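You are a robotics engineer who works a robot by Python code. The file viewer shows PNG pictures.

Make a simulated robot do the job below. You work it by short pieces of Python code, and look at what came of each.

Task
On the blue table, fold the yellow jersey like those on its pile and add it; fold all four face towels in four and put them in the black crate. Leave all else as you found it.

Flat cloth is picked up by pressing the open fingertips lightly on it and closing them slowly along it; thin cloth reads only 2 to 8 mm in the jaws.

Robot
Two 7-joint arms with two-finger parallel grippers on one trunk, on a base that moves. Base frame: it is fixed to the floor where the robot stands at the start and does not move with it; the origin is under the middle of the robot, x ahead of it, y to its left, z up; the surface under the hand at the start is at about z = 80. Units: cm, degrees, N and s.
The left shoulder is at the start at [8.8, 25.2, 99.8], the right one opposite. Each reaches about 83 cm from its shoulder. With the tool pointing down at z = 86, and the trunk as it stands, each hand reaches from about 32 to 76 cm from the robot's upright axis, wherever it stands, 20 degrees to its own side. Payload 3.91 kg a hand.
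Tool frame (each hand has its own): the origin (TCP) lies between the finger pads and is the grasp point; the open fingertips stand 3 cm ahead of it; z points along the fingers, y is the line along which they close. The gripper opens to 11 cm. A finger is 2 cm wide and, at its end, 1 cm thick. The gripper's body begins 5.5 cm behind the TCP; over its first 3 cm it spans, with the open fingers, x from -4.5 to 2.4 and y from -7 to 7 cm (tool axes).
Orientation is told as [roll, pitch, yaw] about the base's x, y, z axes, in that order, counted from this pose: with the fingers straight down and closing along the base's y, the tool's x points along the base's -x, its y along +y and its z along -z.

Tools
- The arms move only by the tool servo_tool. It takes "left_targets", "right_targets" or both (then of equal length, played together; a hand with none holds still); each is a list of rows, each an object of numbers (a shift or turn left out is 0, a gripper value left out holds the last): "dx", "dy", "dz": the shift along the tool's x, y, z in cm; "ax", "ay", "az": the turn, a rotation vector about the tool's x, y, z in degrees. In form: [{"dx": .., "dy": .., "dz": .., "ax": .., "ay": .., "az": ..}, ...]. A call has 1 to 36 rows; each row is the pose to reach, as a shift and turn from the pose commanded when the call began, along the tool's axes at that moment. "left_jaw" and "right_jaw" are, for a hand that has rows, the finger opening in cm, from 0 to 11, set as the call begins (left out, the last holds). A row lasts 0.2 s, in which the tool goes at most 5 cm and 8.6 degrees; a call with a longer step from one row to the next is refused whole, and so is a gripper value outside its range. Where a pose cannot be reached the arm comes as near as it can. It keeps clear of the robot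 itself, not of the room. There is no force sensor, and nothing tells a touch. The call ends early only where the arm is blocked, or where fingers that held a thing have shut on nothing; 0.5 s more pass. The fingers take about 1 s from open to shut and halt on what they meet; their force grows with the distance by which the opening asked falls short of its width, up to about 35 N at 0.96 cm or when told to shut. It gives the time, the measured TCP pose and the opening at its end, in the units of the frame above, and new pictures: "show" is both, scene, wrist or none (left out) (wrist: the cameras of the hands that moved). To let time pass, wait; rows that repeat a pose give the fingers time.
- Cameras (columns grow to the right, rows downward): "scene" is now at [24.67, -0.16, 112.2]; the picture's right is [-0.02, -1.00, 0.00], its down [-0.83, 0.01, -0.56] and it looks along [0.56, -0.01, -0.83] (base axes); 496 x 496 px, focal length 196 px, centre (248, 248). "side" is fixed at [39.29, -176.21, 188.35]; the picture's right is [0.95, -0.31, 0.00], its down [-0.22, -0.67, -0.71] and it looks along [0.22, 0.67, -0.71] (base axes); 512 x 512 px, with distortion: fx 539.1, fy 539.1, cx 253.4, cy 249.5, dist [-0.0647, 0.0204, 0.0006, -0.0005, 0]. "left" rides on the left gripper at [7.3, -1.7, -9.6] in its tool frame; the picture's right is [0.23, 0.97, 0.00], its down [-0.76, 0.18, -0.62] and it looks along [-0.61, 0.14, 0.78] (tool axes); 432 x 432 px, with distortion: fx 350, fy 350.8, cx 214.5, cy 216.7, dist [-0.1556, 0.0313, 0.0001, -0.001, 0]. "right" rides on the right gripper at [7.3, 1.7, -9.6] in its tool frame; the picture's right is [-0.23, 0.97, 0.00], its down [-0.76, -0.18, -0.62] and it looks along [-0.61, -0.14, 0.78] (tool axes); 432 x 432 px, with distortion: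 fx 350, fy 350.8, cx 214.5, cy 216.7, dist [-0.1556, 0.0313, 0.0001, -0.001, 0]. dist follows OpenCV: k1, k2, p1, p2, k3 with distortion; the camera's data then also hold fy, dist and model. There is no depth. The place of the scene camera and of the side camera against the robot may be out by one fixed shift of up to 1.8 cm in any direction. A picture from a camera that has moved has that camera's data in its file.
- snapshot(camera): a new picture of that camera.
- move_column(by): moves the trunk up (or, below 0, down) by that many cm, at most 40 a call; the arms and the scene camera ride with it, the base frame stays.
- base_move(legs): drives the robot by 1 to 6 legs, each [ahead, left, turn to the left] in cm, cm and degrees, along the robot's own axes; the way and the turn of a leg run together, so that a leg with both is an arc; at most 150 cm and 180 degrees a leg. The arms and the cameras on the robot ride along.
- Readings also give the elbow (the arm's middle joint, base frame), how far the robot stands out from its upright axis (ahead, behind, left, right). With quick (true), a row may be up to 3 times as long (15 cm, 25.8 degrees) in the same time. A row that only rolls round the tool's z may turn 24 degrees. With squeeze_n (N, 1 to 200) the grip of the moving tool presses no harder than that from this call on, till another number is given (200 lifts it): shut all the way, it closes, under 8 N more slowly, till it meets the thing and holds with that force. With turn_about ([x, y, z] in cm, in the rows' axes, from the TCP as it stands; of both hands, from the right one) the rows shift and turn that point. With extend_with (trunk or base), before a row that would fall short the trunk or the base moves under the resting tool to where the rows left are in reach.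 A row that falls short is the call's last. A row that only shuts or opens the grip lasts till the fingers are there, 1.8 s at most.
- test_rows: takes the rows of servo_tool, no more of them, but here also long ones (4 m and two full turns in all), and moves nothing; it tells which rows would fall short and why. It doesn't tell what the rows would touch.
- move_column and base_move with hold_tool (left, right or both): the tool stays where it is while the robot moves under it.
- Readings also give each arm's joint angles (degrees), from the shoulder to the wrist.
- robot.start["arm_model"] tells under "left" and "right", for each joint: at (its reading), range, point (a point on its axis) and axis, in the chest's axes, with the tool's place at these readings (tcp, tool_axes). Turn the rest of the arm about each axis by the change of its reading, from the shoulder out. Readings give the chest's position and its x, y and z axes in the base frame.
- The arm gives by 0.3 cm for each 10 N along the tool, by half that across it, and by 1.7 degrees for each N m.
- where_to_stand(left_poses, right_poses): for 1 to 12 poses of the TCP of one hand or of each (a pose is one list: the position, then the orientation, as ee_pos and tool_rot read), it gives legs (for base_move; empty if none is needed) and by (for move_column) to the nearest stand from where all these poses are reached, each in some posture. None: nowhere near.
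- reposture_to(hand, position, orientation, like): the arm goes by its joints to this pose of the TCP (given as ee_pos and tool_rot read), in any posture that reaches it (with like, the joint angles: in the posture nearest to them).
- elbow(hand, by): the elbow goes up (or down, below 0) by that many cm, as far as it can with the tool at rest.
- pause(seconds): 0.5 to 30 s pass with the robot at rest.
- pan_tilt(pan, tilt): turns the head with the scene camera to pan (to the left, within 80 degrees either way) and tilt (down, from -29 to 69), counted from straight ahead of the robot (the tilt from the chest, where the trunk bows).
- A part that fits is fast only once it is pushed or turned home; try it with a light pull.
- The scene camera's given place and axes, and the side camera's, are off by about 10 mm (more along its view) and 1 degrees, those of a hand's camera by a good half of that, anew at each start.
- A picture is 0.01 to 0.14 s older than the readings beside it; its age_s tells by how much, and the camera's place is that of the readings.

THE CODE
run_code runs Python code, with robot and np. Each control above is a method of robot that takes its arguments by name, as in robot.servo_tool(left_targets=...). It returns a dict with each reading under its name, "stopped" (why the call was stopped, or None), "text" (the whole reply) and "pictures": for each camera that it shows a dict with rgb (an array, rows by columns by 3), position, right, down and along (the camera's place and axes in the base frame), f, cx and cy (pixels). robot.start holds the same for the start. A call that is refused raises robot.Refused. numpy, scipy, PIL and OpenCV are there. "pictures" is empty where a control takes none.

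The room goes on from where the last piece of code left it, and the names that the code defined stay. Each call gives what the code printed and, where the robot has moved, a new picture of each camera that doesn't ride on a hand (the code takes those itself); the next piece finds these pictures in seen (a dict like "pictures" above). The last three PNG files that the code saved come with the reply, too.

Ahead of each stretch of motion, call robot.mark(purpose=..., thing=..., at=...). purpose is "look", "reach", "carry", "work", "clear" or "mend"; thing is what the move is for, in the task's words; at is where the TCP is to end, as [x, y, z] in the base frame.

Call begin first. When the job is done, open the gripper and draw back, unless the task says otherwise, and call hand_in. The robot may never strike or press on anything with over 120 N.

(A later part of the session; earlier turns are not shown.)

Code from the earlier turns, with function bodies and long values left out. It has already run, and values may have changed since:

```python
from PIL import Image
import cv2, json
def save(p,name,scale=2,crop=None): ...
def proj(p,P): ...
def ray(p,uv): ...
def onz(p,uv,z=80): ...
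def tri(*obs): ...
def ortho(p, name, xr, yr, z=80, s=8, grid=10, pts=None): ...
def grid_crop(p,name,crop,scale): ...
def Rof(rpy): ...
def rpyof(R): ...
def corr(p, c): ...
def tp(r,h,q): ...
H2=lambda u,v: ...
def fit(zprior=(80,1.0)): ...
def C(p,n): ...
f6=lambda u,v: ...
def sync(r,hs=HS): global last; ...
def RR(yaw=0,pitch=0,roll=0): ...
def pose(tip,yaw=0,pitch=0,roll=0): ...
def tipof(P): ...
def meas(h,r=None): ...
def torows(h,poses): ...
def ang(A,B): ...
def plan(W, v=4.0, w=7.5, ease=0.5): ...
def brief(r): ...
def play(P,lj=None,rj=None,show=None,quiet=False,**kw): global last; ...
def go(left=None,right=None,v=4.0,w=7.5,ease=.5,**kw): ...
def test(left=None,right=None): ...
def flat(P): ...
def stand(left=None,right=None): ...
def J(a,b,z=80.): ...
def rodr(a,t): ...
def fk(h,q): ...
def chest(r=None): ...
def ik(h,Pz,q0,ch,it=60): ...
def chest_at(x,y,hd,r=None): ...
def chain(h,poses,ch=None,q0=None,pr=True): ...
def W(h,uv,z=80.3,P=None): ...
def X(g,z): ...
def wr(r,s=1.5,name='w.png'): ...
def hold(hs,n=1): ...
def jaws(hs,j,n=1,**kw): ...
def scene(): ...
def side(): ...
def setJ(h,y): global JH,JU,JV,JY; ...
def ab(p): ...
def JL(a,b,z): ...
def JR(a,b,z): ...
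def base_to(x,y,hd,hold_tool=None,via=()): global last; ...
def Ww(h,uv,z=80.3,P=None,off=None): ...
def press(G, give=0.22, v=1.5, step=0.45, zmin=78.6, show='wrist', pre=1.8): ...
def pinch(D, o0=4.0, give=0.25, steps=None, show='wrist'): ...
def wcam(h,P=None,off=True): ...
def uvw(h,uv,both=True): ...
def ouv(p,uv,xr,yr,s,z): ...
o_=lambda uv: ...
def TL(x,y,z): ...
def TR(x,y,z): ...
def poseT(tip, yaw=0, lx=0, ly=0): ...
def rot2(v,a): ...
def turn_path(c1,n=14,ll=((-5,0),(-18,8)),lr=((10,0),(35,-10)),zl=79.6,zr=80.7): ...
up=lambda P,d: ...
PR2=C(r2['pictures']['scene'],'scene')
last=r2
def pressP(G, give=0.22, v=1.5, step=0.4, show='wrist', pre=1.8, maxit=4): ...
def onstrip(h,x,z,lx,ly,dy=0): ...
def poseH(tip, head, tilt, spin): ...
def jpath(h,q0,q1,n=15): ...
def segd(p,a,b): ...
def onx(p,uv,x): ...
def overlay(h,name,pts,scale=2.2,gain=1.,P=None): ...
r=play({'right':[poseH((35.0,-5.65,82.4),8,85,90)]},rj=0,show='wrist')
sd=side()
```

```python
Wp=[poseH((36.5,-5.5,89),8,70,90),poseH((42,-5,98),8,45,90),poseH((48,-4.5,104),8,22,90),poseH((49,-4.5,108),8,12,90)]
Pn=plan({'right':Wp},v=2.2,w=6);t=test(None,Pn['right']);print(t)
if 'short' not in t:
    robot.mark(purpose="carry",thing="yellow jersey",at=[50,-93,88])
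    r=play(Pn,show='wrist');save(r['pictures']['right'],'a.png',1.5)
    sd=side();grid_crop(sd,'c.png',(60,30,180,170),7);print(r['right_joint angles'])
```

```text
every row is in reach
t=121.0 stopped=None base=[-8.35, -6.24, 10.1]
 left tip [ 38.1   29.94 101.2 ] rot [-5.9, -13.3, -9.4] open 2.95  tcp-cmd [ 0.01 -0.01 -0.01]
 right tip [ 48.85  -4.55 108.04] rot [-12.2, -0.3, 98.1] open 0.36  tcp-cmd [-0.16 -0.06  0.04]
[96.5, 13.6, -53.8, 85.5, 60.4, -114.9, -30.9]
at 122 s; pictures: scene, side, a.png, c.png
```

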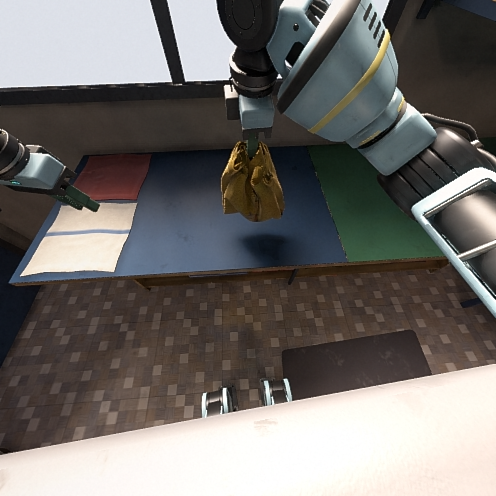

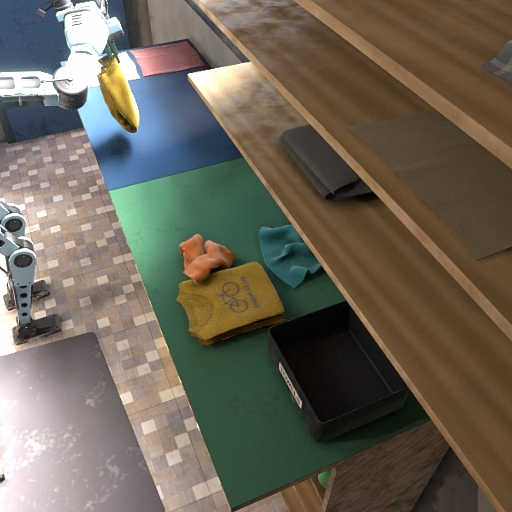

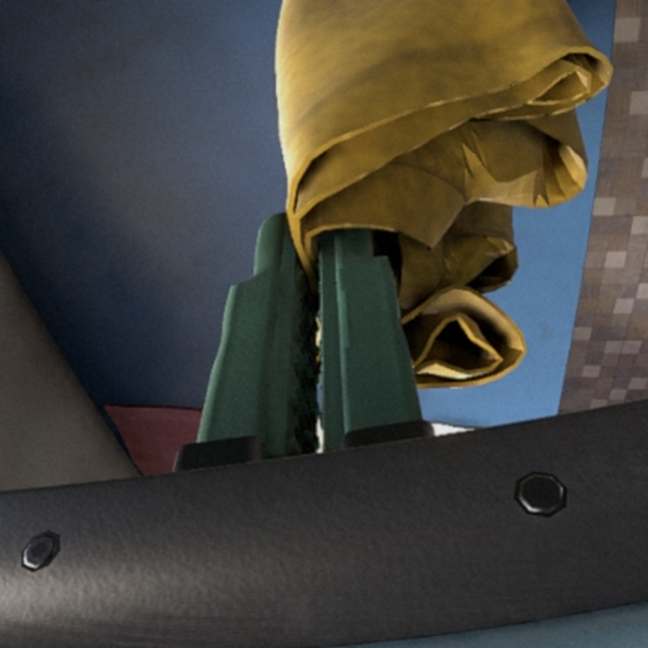

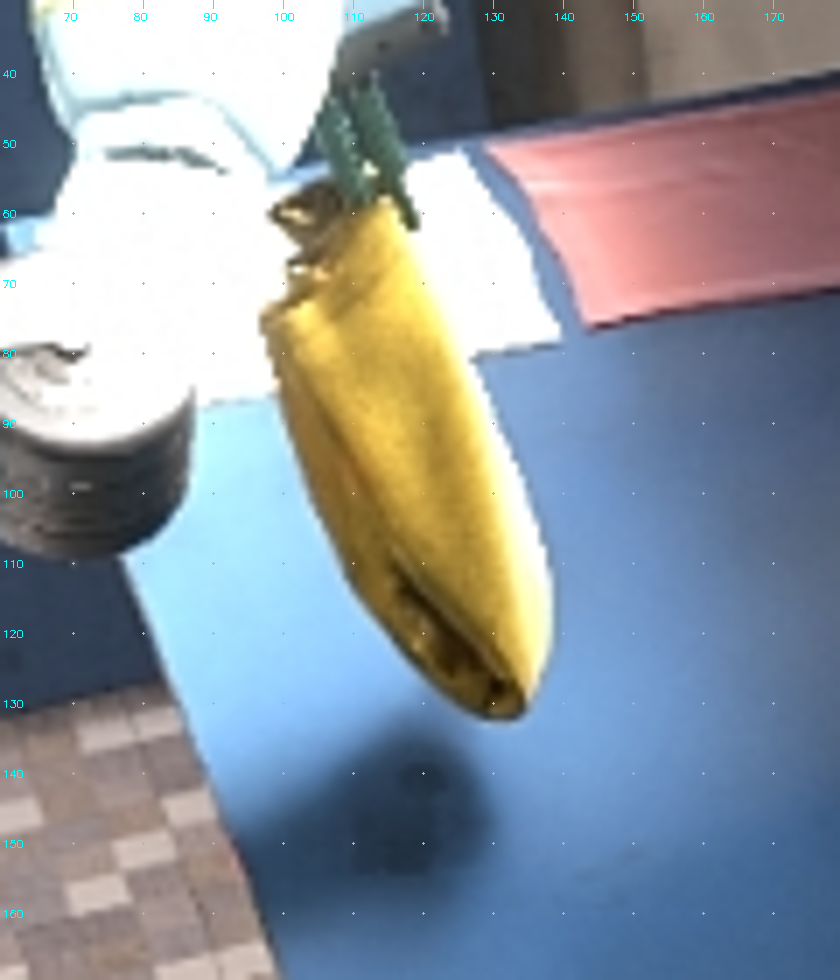

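```python
save(scene(),'b.png',6,crop=(190,110,320,250))
Wp=[poseH((47,-8,109),8,14,20),poseH((45,-12,110),8,16,-50),poseH((44,-14,110),8,18,-90)]
Pn=plan({'right':Wp},v=2.2,w=8.2,ease=.1);t=test(None,Pn['right']);print(len(Pn['right']),t)
if 'short' not in t:
    r=play(Pn,show='wrist');save(r['pictures']['right'],'a.png',1.5);print(r['right_joint angles'],r['right_elbow'])
    r2=robot.pan_tilt(pan=-80,tilt=45);last=r2;PR3=C(r2['pictures']['scene'],'scene');save(PR3,'c.png')
```

```text
23 right hand would fall short: row 23 (row 23: joint 7 at its end (1 is at the shoulder); short by 0.1 cm and 24.0 degrees; another posture of the arm reaches the last pose; with extend_with the robot looks for a place from which the rows are in reach)
at 126 s; pictures: scene, side, b.png
```

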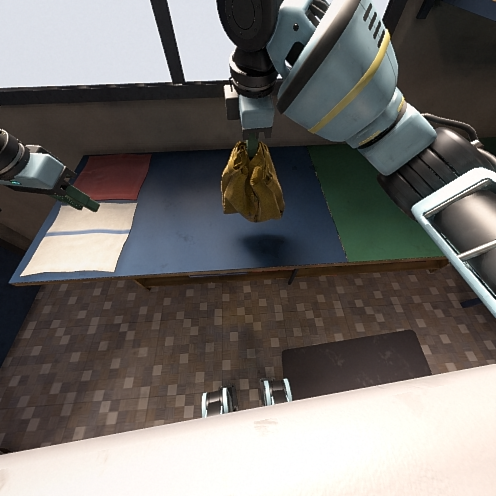

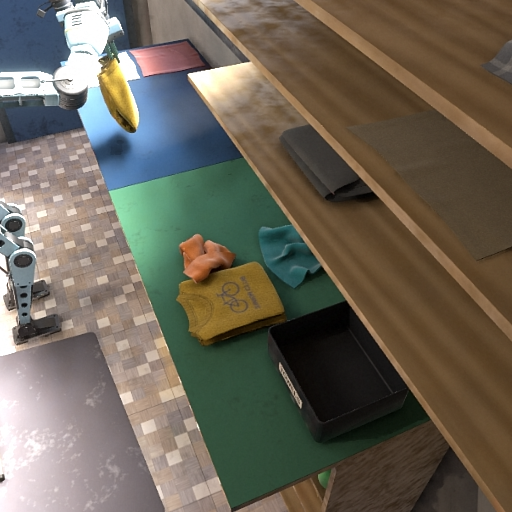

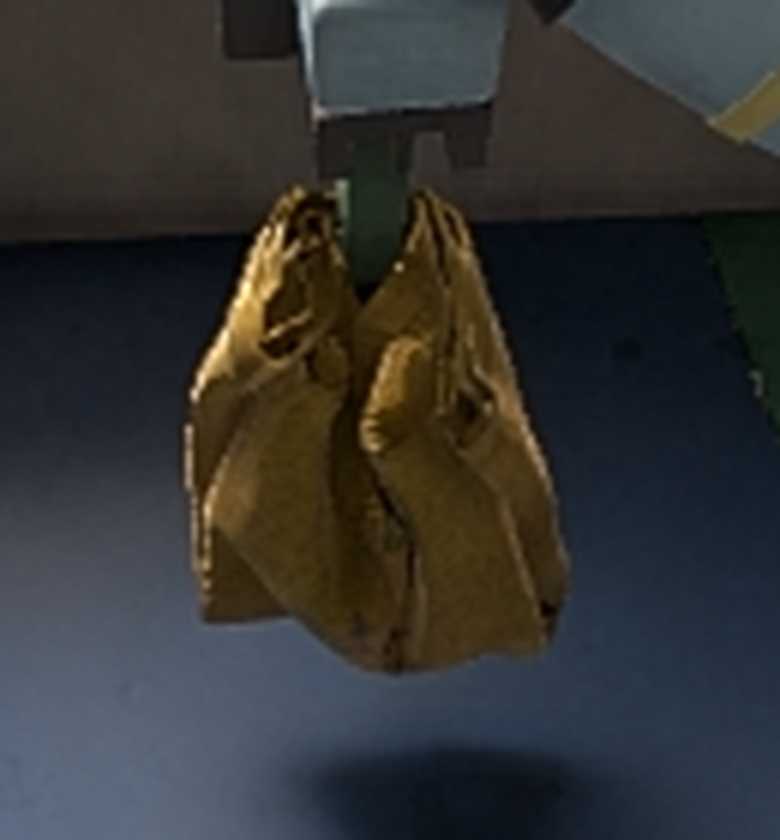

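```python
def chest_z(x,y,hd,z):
    f=(z-100.95)/(120.7-100.95);a=7.0+f*(2.9-7.0);bow=35.86+f*(19.45-35.86)
    Rz=rodr([0,0,1],np.radians(hd));return Rz@np.array([a,0,z])+[x,y,0],Rz@rodr([0,1,0],np.radians(bow))
lay=[poseH((47,-92,112),5,30,-90),poseH((62,-91,108),5,45,-90),poseH((59,-91.5,98),5,52,-90),poseH((52,-92,87),5,62,-90),poseH((47,-92.5,90),5,62,-90)]
pick=[poseT((54,-72,95),-40,-15,10),poseT((55,-73,85),-40,-10,8),poseT((50,-58,108),-40,-25,10)]
for b in [(8,-50,-45),(5,-55,-30),(8,-58,-30),(5,-62,-20),(10,-62,-35)]:
    for z in (120.7,110,101):
        ch=chest_z(*b,z);print(b,z,np.round(chain('right',lay,ch,q0=[100,30,-80,100,70,-90,120],pr=False),1),np.round(chain('left',pick,ch,pr=False),1))
ch=chest_z(8,-56,-35,110);chain('right',lay,ch,q0=[100,30,-80,100,70,-90,120]);chain('left',pick,ch)
```

```text
(8, -50, -45) 120.7 [ 0. 29.] [1.8 0. ]
(8, -50, -45) 110 [ 0.  21.3] [0.  3.3]
(8, -50, -45) 101 [ 0.  17.8] [0. 0.]
(5, -55, -30) 120.7 [ 0.  29.2] [0.  4.2]
(5, -55, -30) 110 [ 0.  16.1] [ 0.  10.5]
(5, -55, -30) 101 [ 0.  10.2] [0.  5.6]
(8, -58, -30) 120.7 [ 0. 22.] [1.5 0. ]
(8, -58, -30) 110 [0.  8.3] [0.  3.9]
(8, -58, -30) 101 [0.  2.3] [0.  3.2]
(5, -62, -20) 120.7 [ 0.  16.9] [0.  4.4]
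(5, -62, -20) 110 [0.  2.8] [ 0.  10.7]
(5, -62, -20) 101 [1.7 0. ] [0.  8.5]
(10, -62, -35) 120.7 [ 0.  20.2] [6. 0.]
(10, -62, -35) 110 [0.  6.5] [1.9 0. ]
(10, -62, -35) 101 [0.  0.6] [0.3 0. ]
right [ 47. -92. 112.] q [127.  30. -62. 103.  88. -95. 124.] err 0.0 elbow [  15. -109.  115.] wrist [ 36. -93. 131.]
right [ 62. -91. 108.] q [120.  18. -66.  86.  69. -74. 117.] err 0.0 elbow [  21. -105.  111.] wrist [ 47. -92. 124.]
right [ 59. -92.  98.] q [106.  28. -70. 103.  54. -62. 126.] err 0.0 elbow [  16. -109.  104.] wrist [ 42. -93. 112.]
right [ 52. -92.  87.] q [ 85.  41. -73. 119.  25. -46. 137.] err 0.0 elbow [   7. -110.   95.] wrist [ 33. -94.  97.]
right [ 47. -92.  90.] q [ 86.  50. -71. 130.  28. -49. 139.] err 0.0 elbow [   2. -112.   97.] wrist [ 28. -94. 100.]
left [ 54. -72.  95.] q [ 146.   36. -107.  123.   90.  -76.   80.] err 0.0 elbow [ 59. -40. 121.] wrist [ 48. -68. 116.]
left [ 55. -73.  85.] q [ 134.   34. -113.  117.   82.  -69.   79.] err 0.0 elbow [ 61. -42. 116.] wrist [ 51. -70. 106.]
left [ 50. -58. 108.] q [ 156.   54.  -82.  141.  107. -101.   82.] err 0.0 elbow [ 57. -28. 123.] wrist [ 41. -54. 128.]
at 126 s; pictures: none, as the robot has not moved
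```

```python
def rel(f,l,z,b=None):
    b=b or last['robot x, y, heading'];return np.r_[np.array(b[:2])+rot2([f,l],b[2]),z]
hd=last['robot x, y, heading'][2]
Wp=[poseH(rel(52,-8,110),25,16,10),poseH(rel(48,-9,111),hd+30,22,-85)]
Lw=[poseT(rel(45,25,100),-5,-13,8),poseT(rel(39,24,99),0,-15,8)]
Pn=plan({'right':Wp,'left':Lw},v=2.2,w=8.2,ease=.1);t=test(Pn['left'],Pn['right']);print(len(Pn['right']),t)
if 'short' not in t:
    r=play(Pn,show='wrist');save(r['pictures']['right'],'a.png',1.5);print(r['right_joint angles'],r['right_elbow'],r['left_elbow'])
    r2=robot.pan_tilt(pan=-80,tilt=45);last=r2;PR3=C(r2['pictures']['scene'],'scene');save(PR3,'c.png')
```

```text
19 every row is in reach
t=130.1 stopped=None base=[-8.35, -6.24, 10.1]
 left tip [25.85 24.22 98.99] rot [-7.9, -14.8, 1.1] open 2.95  tcp-cmd [ 0.02 -0.02 -0.01]
 right tip [ 40.37  -6.72 111.  ] rot [21.9, -1.9, -45.5] open 0.34  tcp-cmd [-0.11 -0.03 -0.  ]
[104.0, 31.3, -62.3, 114.6, 78.3, -100.5, 133.0] [32.7, -39.89, 118.38] [1.3, 51.1, 124.69]
at 133 s; pictures: scene, side, a.png, c.png
```

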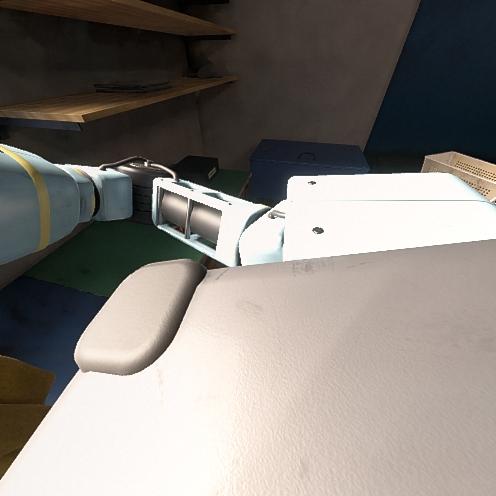

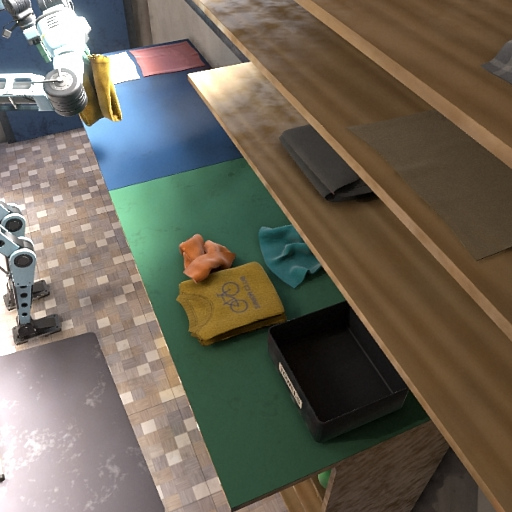

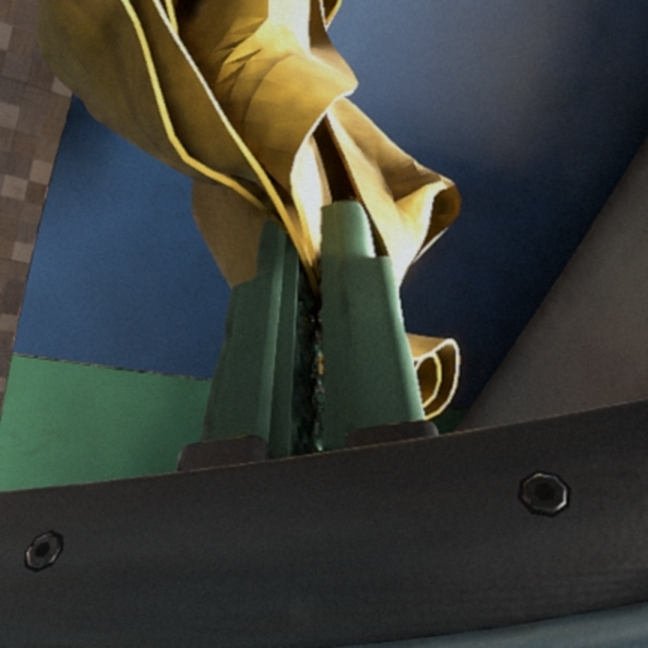

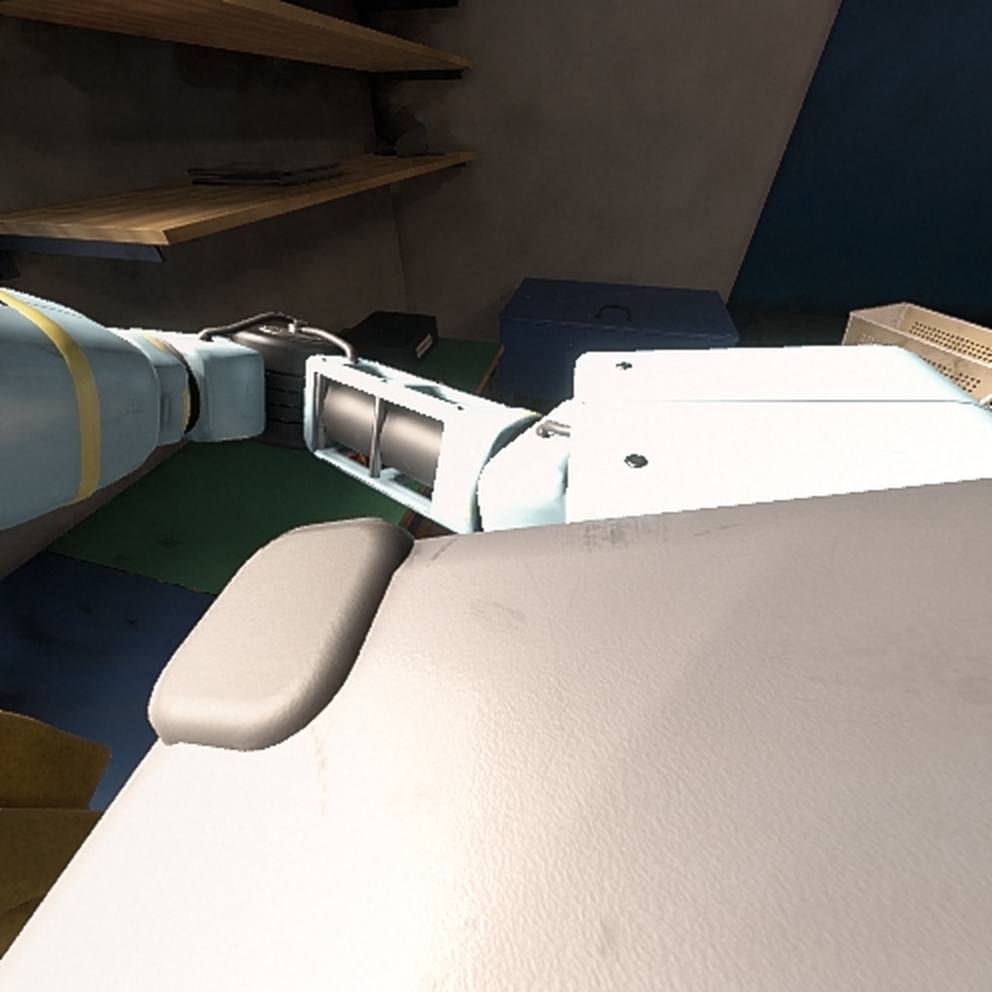

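```python
print('cab back right',tri((PR2,H2(792,431)),(PR3,H2(720,290))))
print('cab back left',tri((PR2,H2(589,423)),(PR3,H2(526,279))))
print('cab front left',tri((PR2,H2(586,445)),(PR3,H2(500,318))))
print('cab front right',tri((PR2,H2(847,463)),(PR3,H2(738,338))))
print('beige crate',tri((PR2,H2(968,431)),(PR3,H2(852,313))))
```

```text
cab back right (array([ -21.9573805 , -189.41629971,   87.6610471 ]), [0.9142017495038609, 0.914201749503879])
cab back left (array([  53.10562939, -191.94704654,   85.05522965]), [0.043431937737638156, 0.04343193773761819])
cab front left (array([  47.65867928, -142.44633549,   87.10553781]), [0.2878805229363109, 0.287880522936329])
cab front right (array([ -26.06662285, -152.12643301,   85.69455771]), [0.43345152832933287, 0.4334515283293343])
beige crate (array([ -51.06050105, -154.50139628,   95.65212891]), [0.20664342166809097, 0.20664342166809968])
at 133 s; pictures: none, as the robot has not moved
```

```python
r2=robot.pan_tilt(pan=5,tilt=48);last=r2
r=base_to(4,-55,-30);print(r['left_elbow'],r['right_elbow'],r['stands out'])
s=C(r['pictures']['scene'],'scene');save(s,'a.png',2)
```

```text
[[21.015721513786286, -46.84285857300883, -40.1]]
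t=139.3 stopped=None base=[4.44, -54.48, -29.8]
 left tip [ 49.99 -52.73  98.97] rot [-7.9, -14.8, -38.7] open 2.95  tcp-cmd [0. 0. 0.]
 right tip [ 41.39 -85.81 111.01] rot [21.9, -2.0, -85.1] open 0.34  tcp-cmd [0. 0. 0.]
[48.3, -16.4, 124.59] [14.21, -106.5, 118.4] [50.0, 28.0, 62.0, 48.0]
at 140 s; pictures: scene, side, a.png
```

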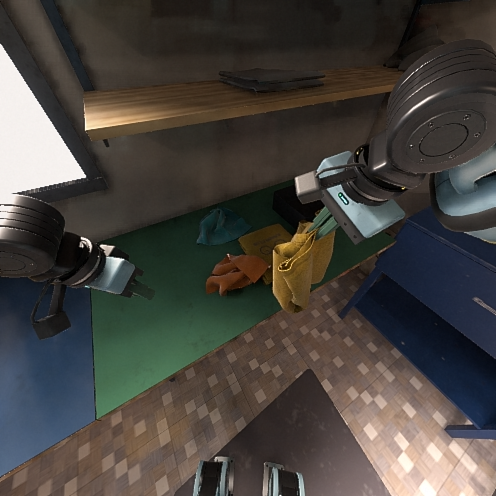

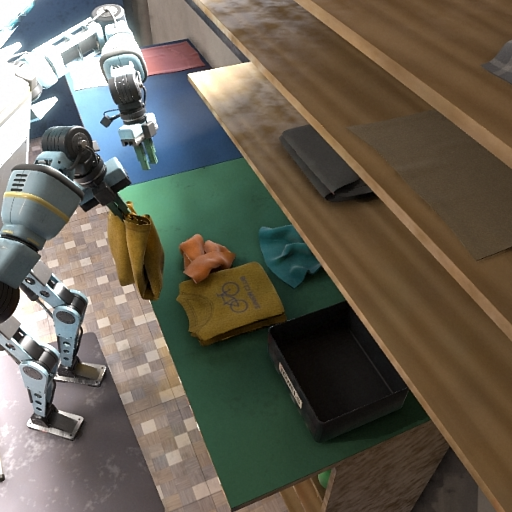

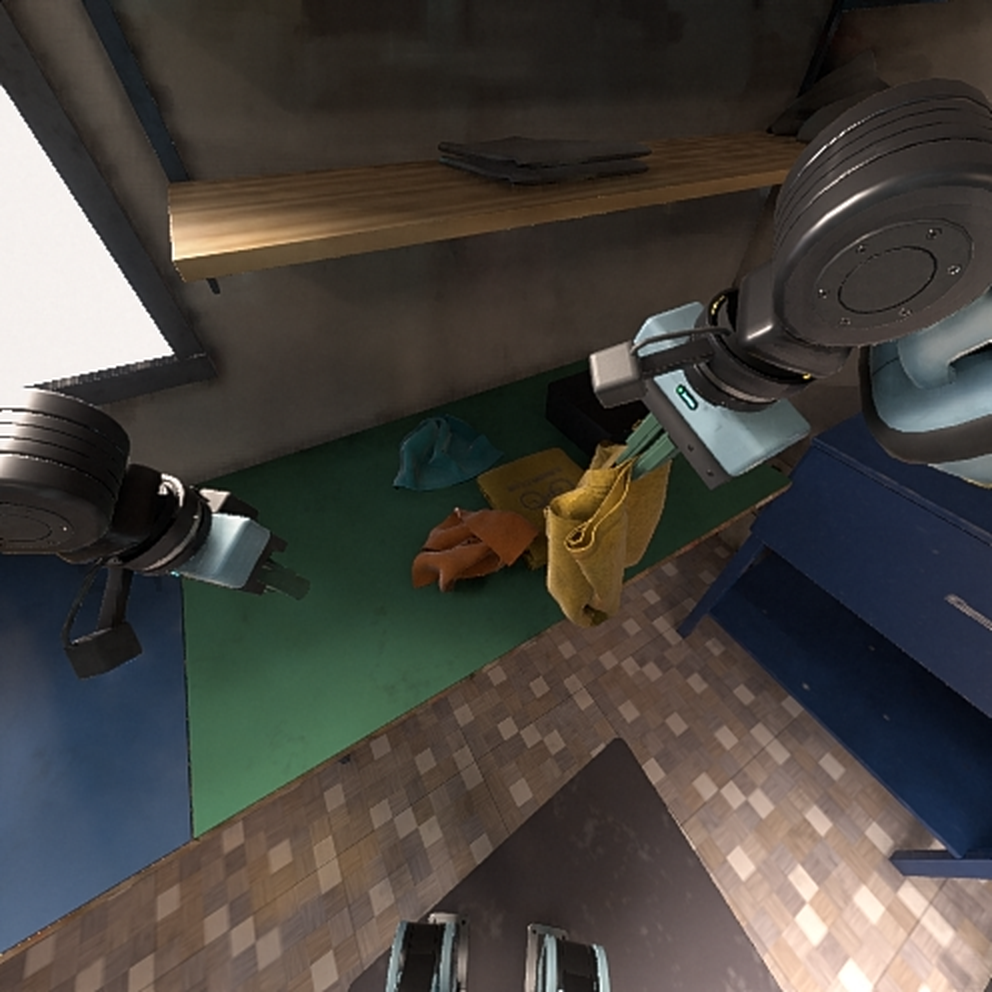

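```python
robot.mark(purpose="reach",thing="orange face towel",at=[54,-76,88])
Pn=plan({'left':[poseT((50,-66,95),-50,-12,10)]});t=test(Pn['left']);print(t)
if 'short' not in t:
    r=play(Pn,show='wrist');O1=r['pictures'];overlay('left','a.png',[],gain=1.4)
    s=scene();sd=side();grid_crop(s,'b.png',(185,200,305,310),8);grid_crop(sd,'c.png',(165,222,255,302),11);print(r['left_elbow'])
```

```text
every row is in reach
t=142.1 stopped=None base=[4.44, -54.51, -29.8]
 left tip [ 49.99 -66.01  95.04] rot [3.0, -15.3, -50.5] open 2.95  tcp-cmd [-0.01 -0.02  0.04]
 right tip [ 41.37 -85.89 111.01] rot [21.9, -2.0, -85.1] open 0.34  tcp-cmd [-0.02 -0.08  0.  ]
[53.68, -34.19, 126.09]
at 144 s; pictures: scene, side, a.png, b.png, c.png
```

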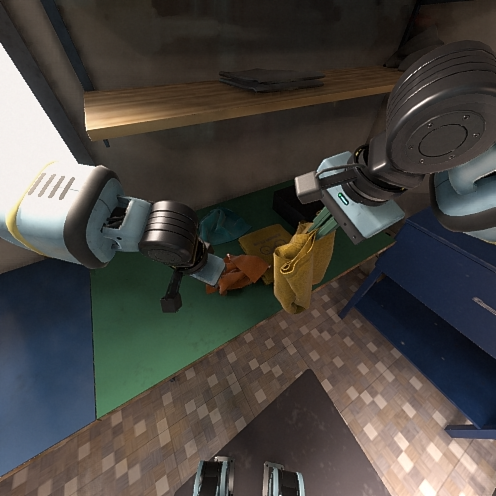

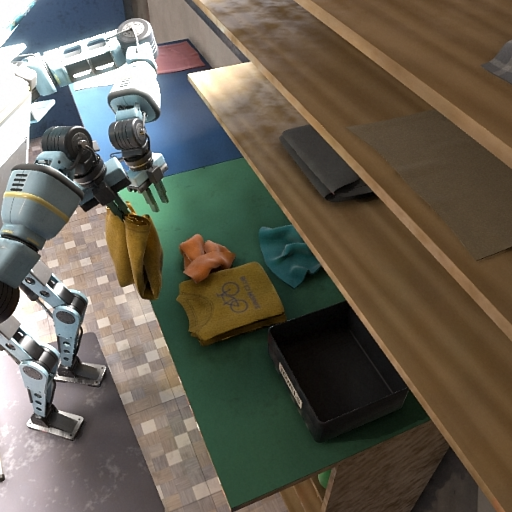

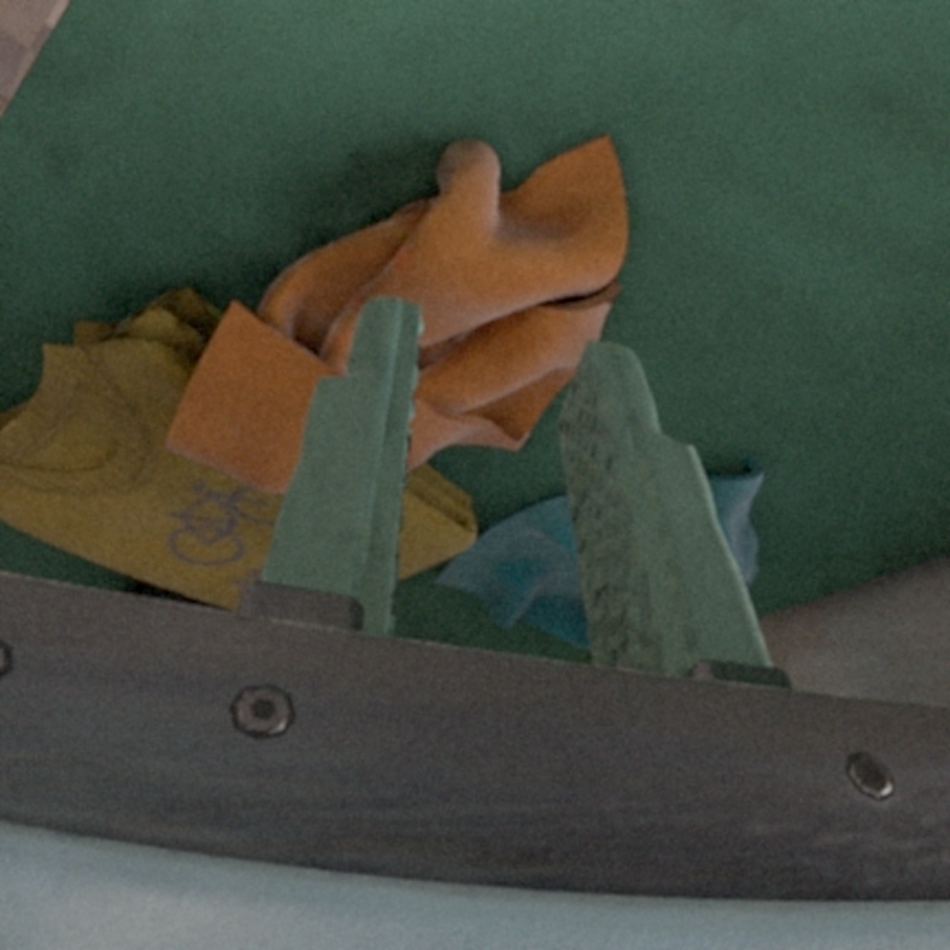

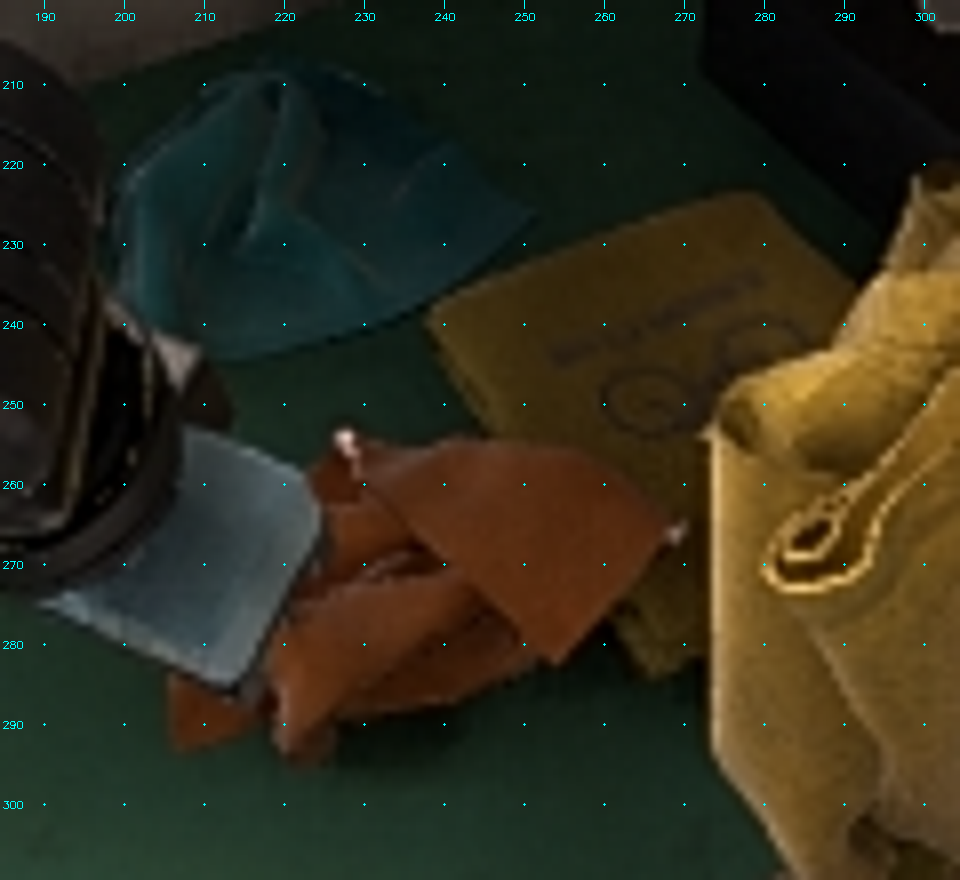

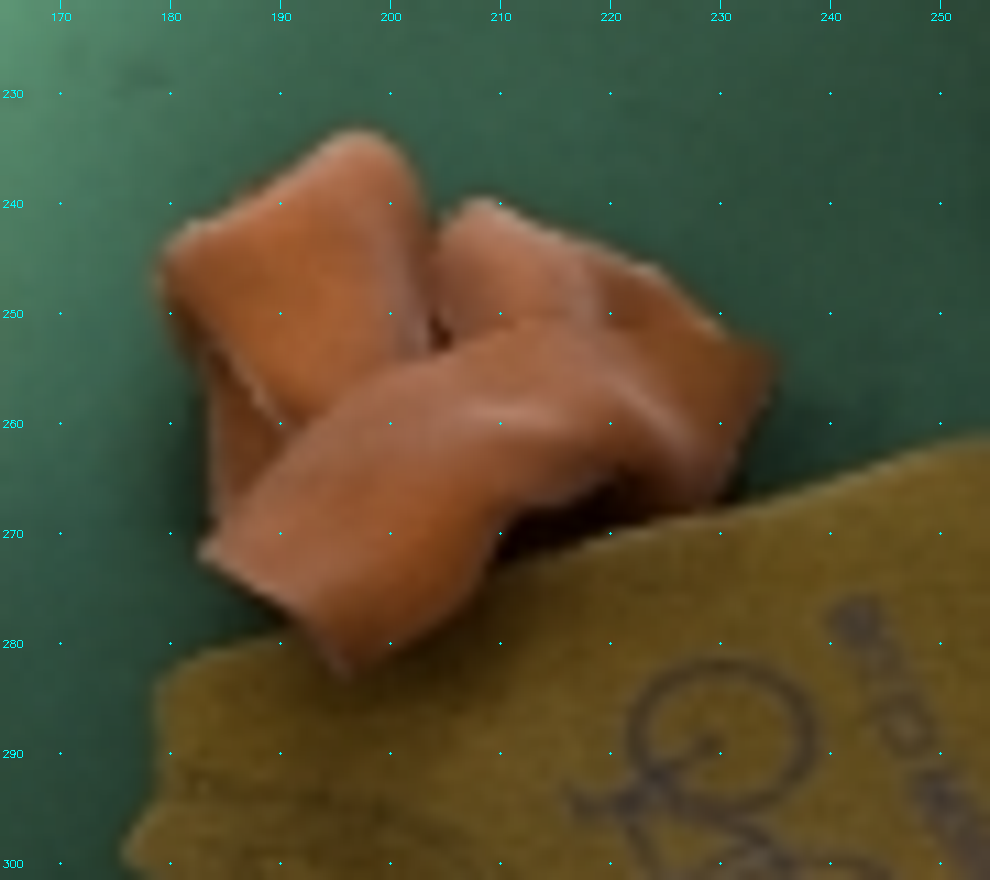

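```python
lw=wcam('left',O1,off=False);f22=lambda u,v:((u+.5)/2.2-.5,(v+.5)/2.2-.5)
print('corner',tri((s,(254,282.5)),(sd,(182.5,271.7))),tri((lw,f22(233,300)),(sd,(182.5,271.7))),tri((lw,f22(233,300)),(s,(254,282.5))))
print('edge fold',tri((s,(270,266)),(sd,(191.5,277))),tri((lw,f22(165,445)),(sd,(191.5,277))))
print('other edge',tri((s,(227,254)),(sd,(216,250))),tri((s,(240,267)),(sd,(198,255.5))))
print('low corner',tri((s,(206,293)),(lw,f22(610,135))))
print('tip check',tp(last,'left',(0,0,3)).round(1),tri((sd,(152,211)),(sd,(152,211.01)),(lw,proj(lw,tp(last,'left',(0,-2,3)))))[0].round(1),tp(last,'left',(0,-2,3)).round(1))
print('pile',tri((s,(238,239.5)),(sd,f6(578,281))),tri((s,(277,223.5)),(sd,f6(748,585))))
```

```text
corner (array([ 50.66218797, -79.11088103,  83.16883573]), [0.013839174760197082, 0.013839174760198174]) (array([ 50.94779979, -78.91970753,  83.08693575]), [0.29553083935158375, 0.29553083935159324]) (array([ 51.35164917, -79.41212994,  82.38864528]), [0.20692069513195438, 0.20692069513196204])
edge fold (array([ 51.8968768 , -85.1256608 ,  86.89348925]), [0.09954091840794242, 0.09954091840794216]) (array([ 52.48320463, -84.37393191,  86.36666966]), [0.44014396059542865, 0.4401439605954389])
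other edge (array([ 61.70955973, -75.48177284,  85.70947305]), [1.2094719240841365, 1.2094719240841487]) (array([ 55.83776743, -76.9419557 ,  85.84526353]), [0.31402919545798386, 0.31402919545798946])
low corner (array([ 54.73656176, -64.54313727,  81.49424069]), [0.09183242938831208, 0.09183242938833008])
tip check [ 50. -66.  95.] [ 46.9 -66.8  95.7] [ 48.5 -67.3  94.9]
pile (array([ 70.08957252, -82.01308789,  83.47287824]), [0.08091641558114662, 0.08091641558112886]) (array([  71.59402856, -100.14254678,   83.22915406]), [0.160063647020979, 0.16006364702096276])
at 144 s; pictures: none, as the robot has not moved
```

```python
Pn=plan({'left':[poseT((53.5,-65.5,88.5),-10,-12,6)]},v=3);t=test(Pn['left']+[poseT((54.7,-66,80),-5,-5,3)]);print(t)
if 'short' not in t:
    r=play(Pn,lj=4.5,show='wrist');O2=r['pictures'];overlay('left','a.png',[],gain=1.4);print(r['left_elbow'])
```

```text
every row is in reach
t=146.6 stopped=None base=[4.44, -54.51, -29.8]
 left tip [ 53.54 -65.47  88.48] rot [-3.9, -12.8, -9.7] open 4.46  tcp-cmd [ 0.04  0.03 -0.02]
 right tip [ 41.37 -85.89 111.03] rot [21.9, -2.0, -85.1] open 0.34  tcp-cmd [-0.02 -0.08  0.02]
[54.29, -35.01, 121.31]
at 147 s; pictures: scene, side, a.png
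```

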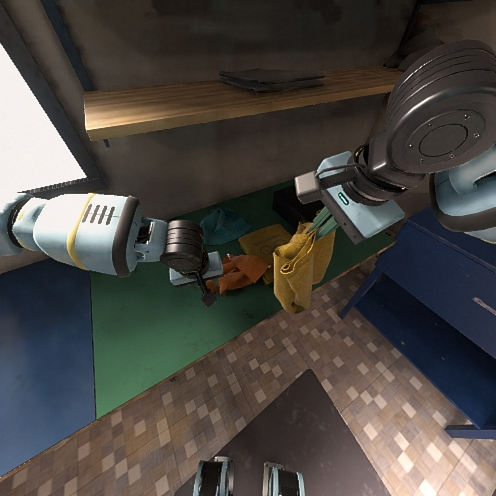

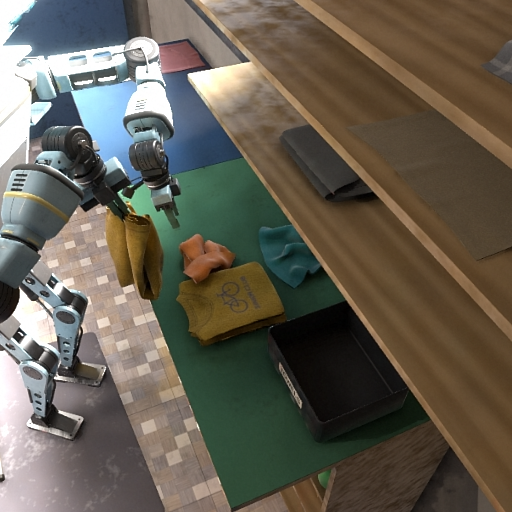

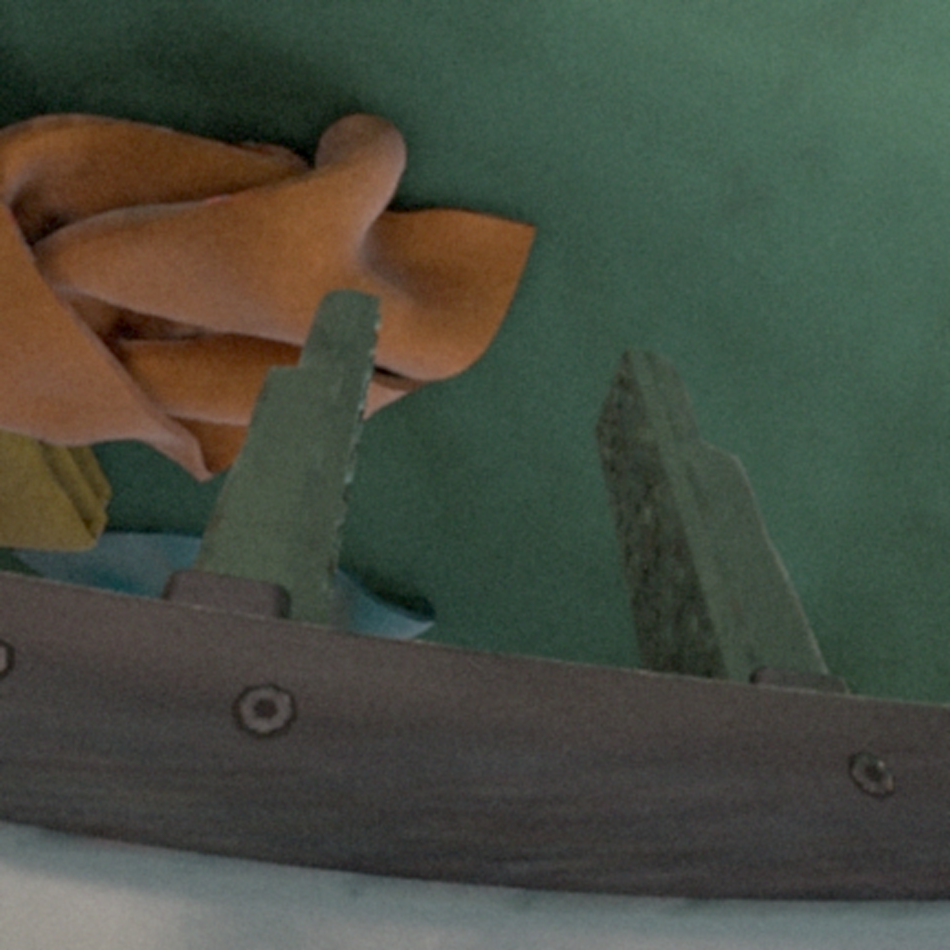

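```python
l1=wcam('left',O1,off=False);l2=wcam('left',O2,off=False)
Bc,e=tri((l1,f22(610,135)),(l2,f22(537,227)));print(Bc,e)
def epi(pa,uva,pb,curve):
    # point seen at uva in pa, lying on a polyline in pb
    best=None
    for a,b in zip(curve[:-1],curve[1:]):
        for t in np.linspace(0,1,25):
            X_,e=tri((pa,uva),(pb,np.array(a)*(1-t)+np.array(b)*t))
            if best is None or e[0]<best[1]: best=(X_,e[0])
    return best[0].round(1),round(best[1],2)
c1_=[f22(*p) for p in [(537,227),(470,210),(385,212),(330,225)]];c2_=[f22(*p) for p in [(537,227),(515,295),(485,355),(450,378),(420,382)]]
for uv in [(560,157),(515,187)]: print('e1',epi(l1,f22(*uv),l2,c1_))
for uv in [(624,185),(628,240),(610,280)]: print('e2',epi(l1,f22(*uv),l2,c2_))
print('lobe',tri((l1,f22(468,165)),(l2,f22(360,145))))
```

```text
[ 55.78806837 -64.90804976  79.90811466] [0.04861802041922436, 0.04861802041922942]
e1 (array([ 53.9, -66. ,  82.7]), 0.0)
e1 (array([ 54. , -67.9,  82.6]), 0.0)
e2 (array([ 57.2, -65.3,  80.9]), 0.02)
e2 (array([ 58.2, -65.9,  82.6]), 0.01)
e2 (array([ 58.5, -67. ,  83.7]), 0.0)
lobe (array([ 54.40182289, -70.19339338,  78.62951065]), [0.04449599841260678, 0.04449599841261541])
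at 147 s; pictures: none, as the robot has not moved
```

```python
G=poseT((57.0,-66.3,79.95),-3,-3,2)
r=go(left=[up(G,4.5)],lj=3.6,v=3,quiet=True)
r=pressP({'left':G});overlay('left','a.png',[],gain=1.4,scale=1.6)
```

```text
t=149.6 stopped=None base=[4.44, -54.51, -29.8]
 left tip [ 56.96 -66.48  80.74] rot [-2.7, -3.2, -3.1] open 3.55  tcp-cmd [-0.04 -0.13  0.35]
 right tip [ 41.31 -85.91 111.  ] rot [21.9, -2.0, -85.1] open 0.34  tcp-cmd [-0.08 -0.1  -0.01]
at 150 s; pictures: scene, side, a.png
```

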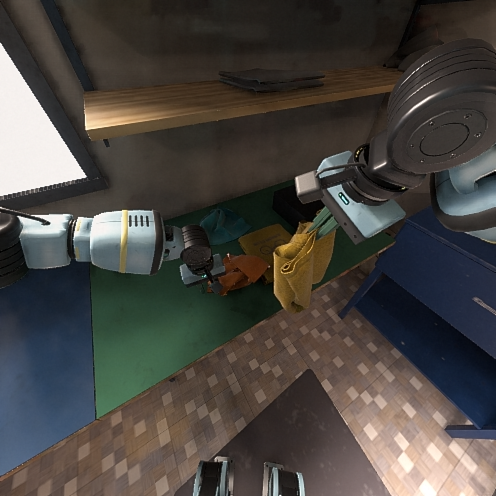

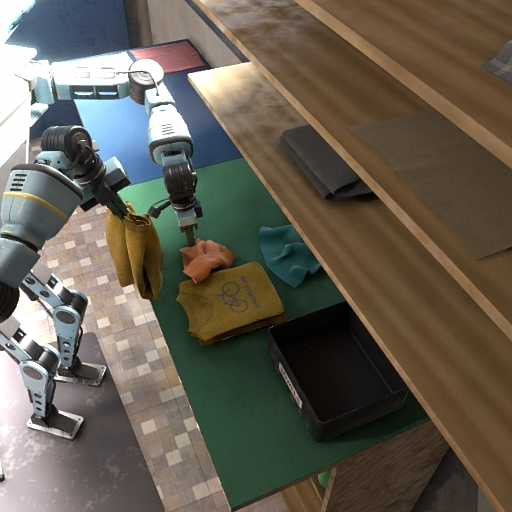

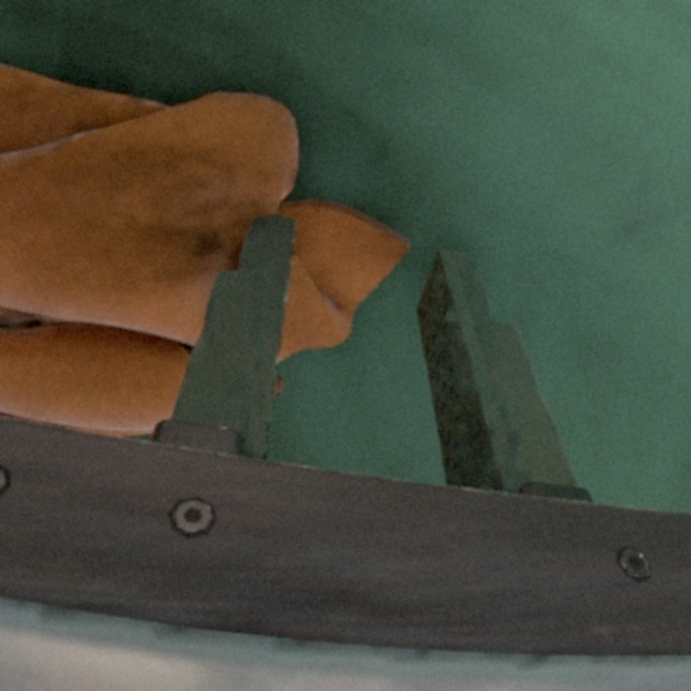

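```python
r=go(left=poseT((56.8,-66.5,80.05),-3,-3,14),v=1,w=5,show='wrist');overlay('left','a.png',[],gain=1.4,scale=1.4)
r=pinch({'left':(0,-1.2)},o0=3.6,give=.2);overlay('left','b.png',[],gain=1.4,scale=1.4)
```

```text
t=150.8 stopped=None base=[4.44, -54.5, -29.8]
 left tip [ 56.87 -66.52  80.56] rot [-14.1, -4.1, -2.3] open 3.54  tcp-cmd [ 0.05 -0.01  0.5 ]
 right tip [ 41.31 -85.82 111.04] rot [22.0, -2.0, -85.1] open 0.34  tcp-cmd [-0.09 -0.01  0.03]
t=153.9 stopped=None base=[4.44, -54.5, -29.8]
 left tip [ 56.8  -67.6   80.67] rot [-14.0, -4.0, -2.3] open 0.38  tcp-cmd [-0.01  0.1   0.31]
 right tip [ 41.31 -85.84 111.04] rot [21.9, -2.0, -85.1] open 0.34  tcp-cmd [-0.08 -0.03  0.03]
at 154 s; pictures: scene, side, a.png, b.png
```

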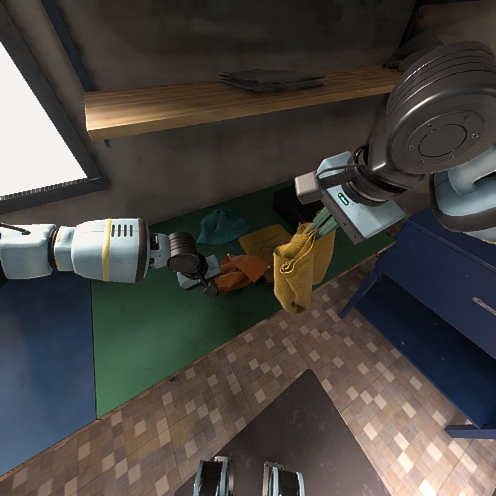

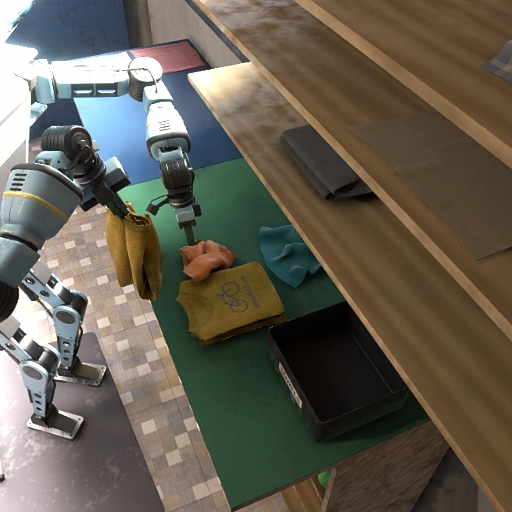

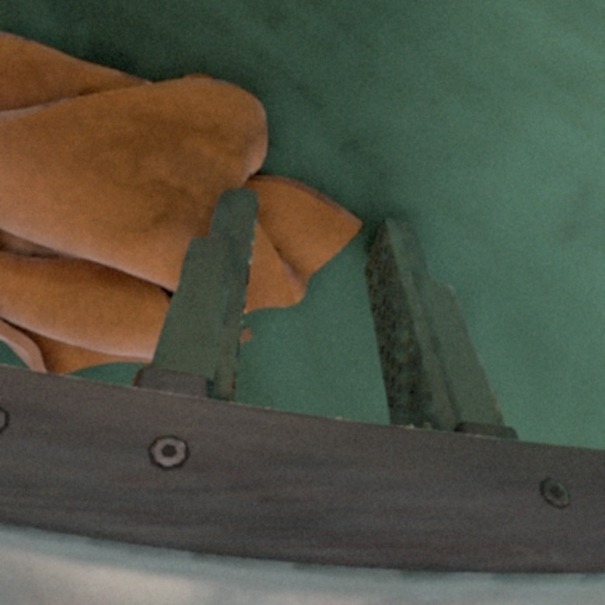

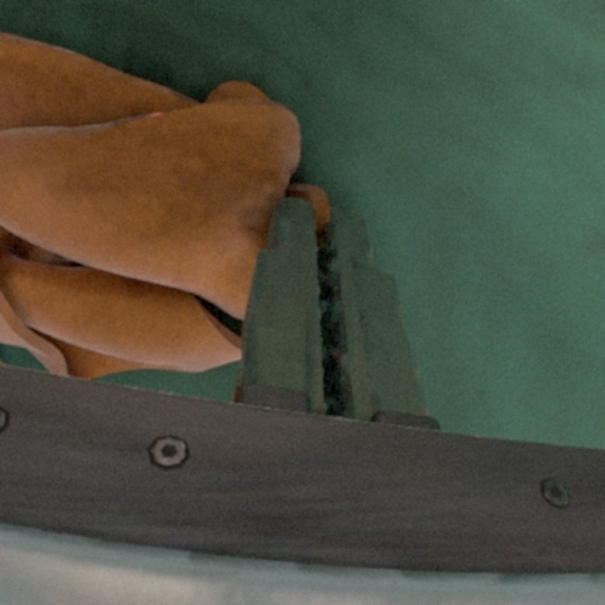

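```python
Wp=[poseT((55.5,-65,87),-5,-6,12),poseT((53,-55,96),-10,-10,10),poseT((51,-42,99),-15,-10,8)]
Pn=plan({'left':Wp},v=3);t=test(Pn['left']);print(t)
if 'short' not in t:
    robot.mark(purpose="carry",thing="orange face towel",at=[51,-42,102])
    r=play(Pn,show='wrist');overlay('left','a.png',[],gain=1.4,scale=1.5)
    s=scene();sd=side();grid_crop(sd,'c.png',(90,160,300,360),5)
```

```text
every row is in reach
t=156.9 stopped=None base=[4.44, -54.51, -29.8]
 left tip [ 50.95 -42.05  98.99] rot [-5.2, -11.6, -14.4] open 0.23  tcp-cmd [-0.04 -0.06 -0.01]
 right tip [ 41.38 -85.96 111.01] rot [21.9, -2.0, -85.1] open 0.34  tcp-cmd [-0.01 -0.15  0.  ]
at 158 s; pictures: scene, side, a.png, c.png
```

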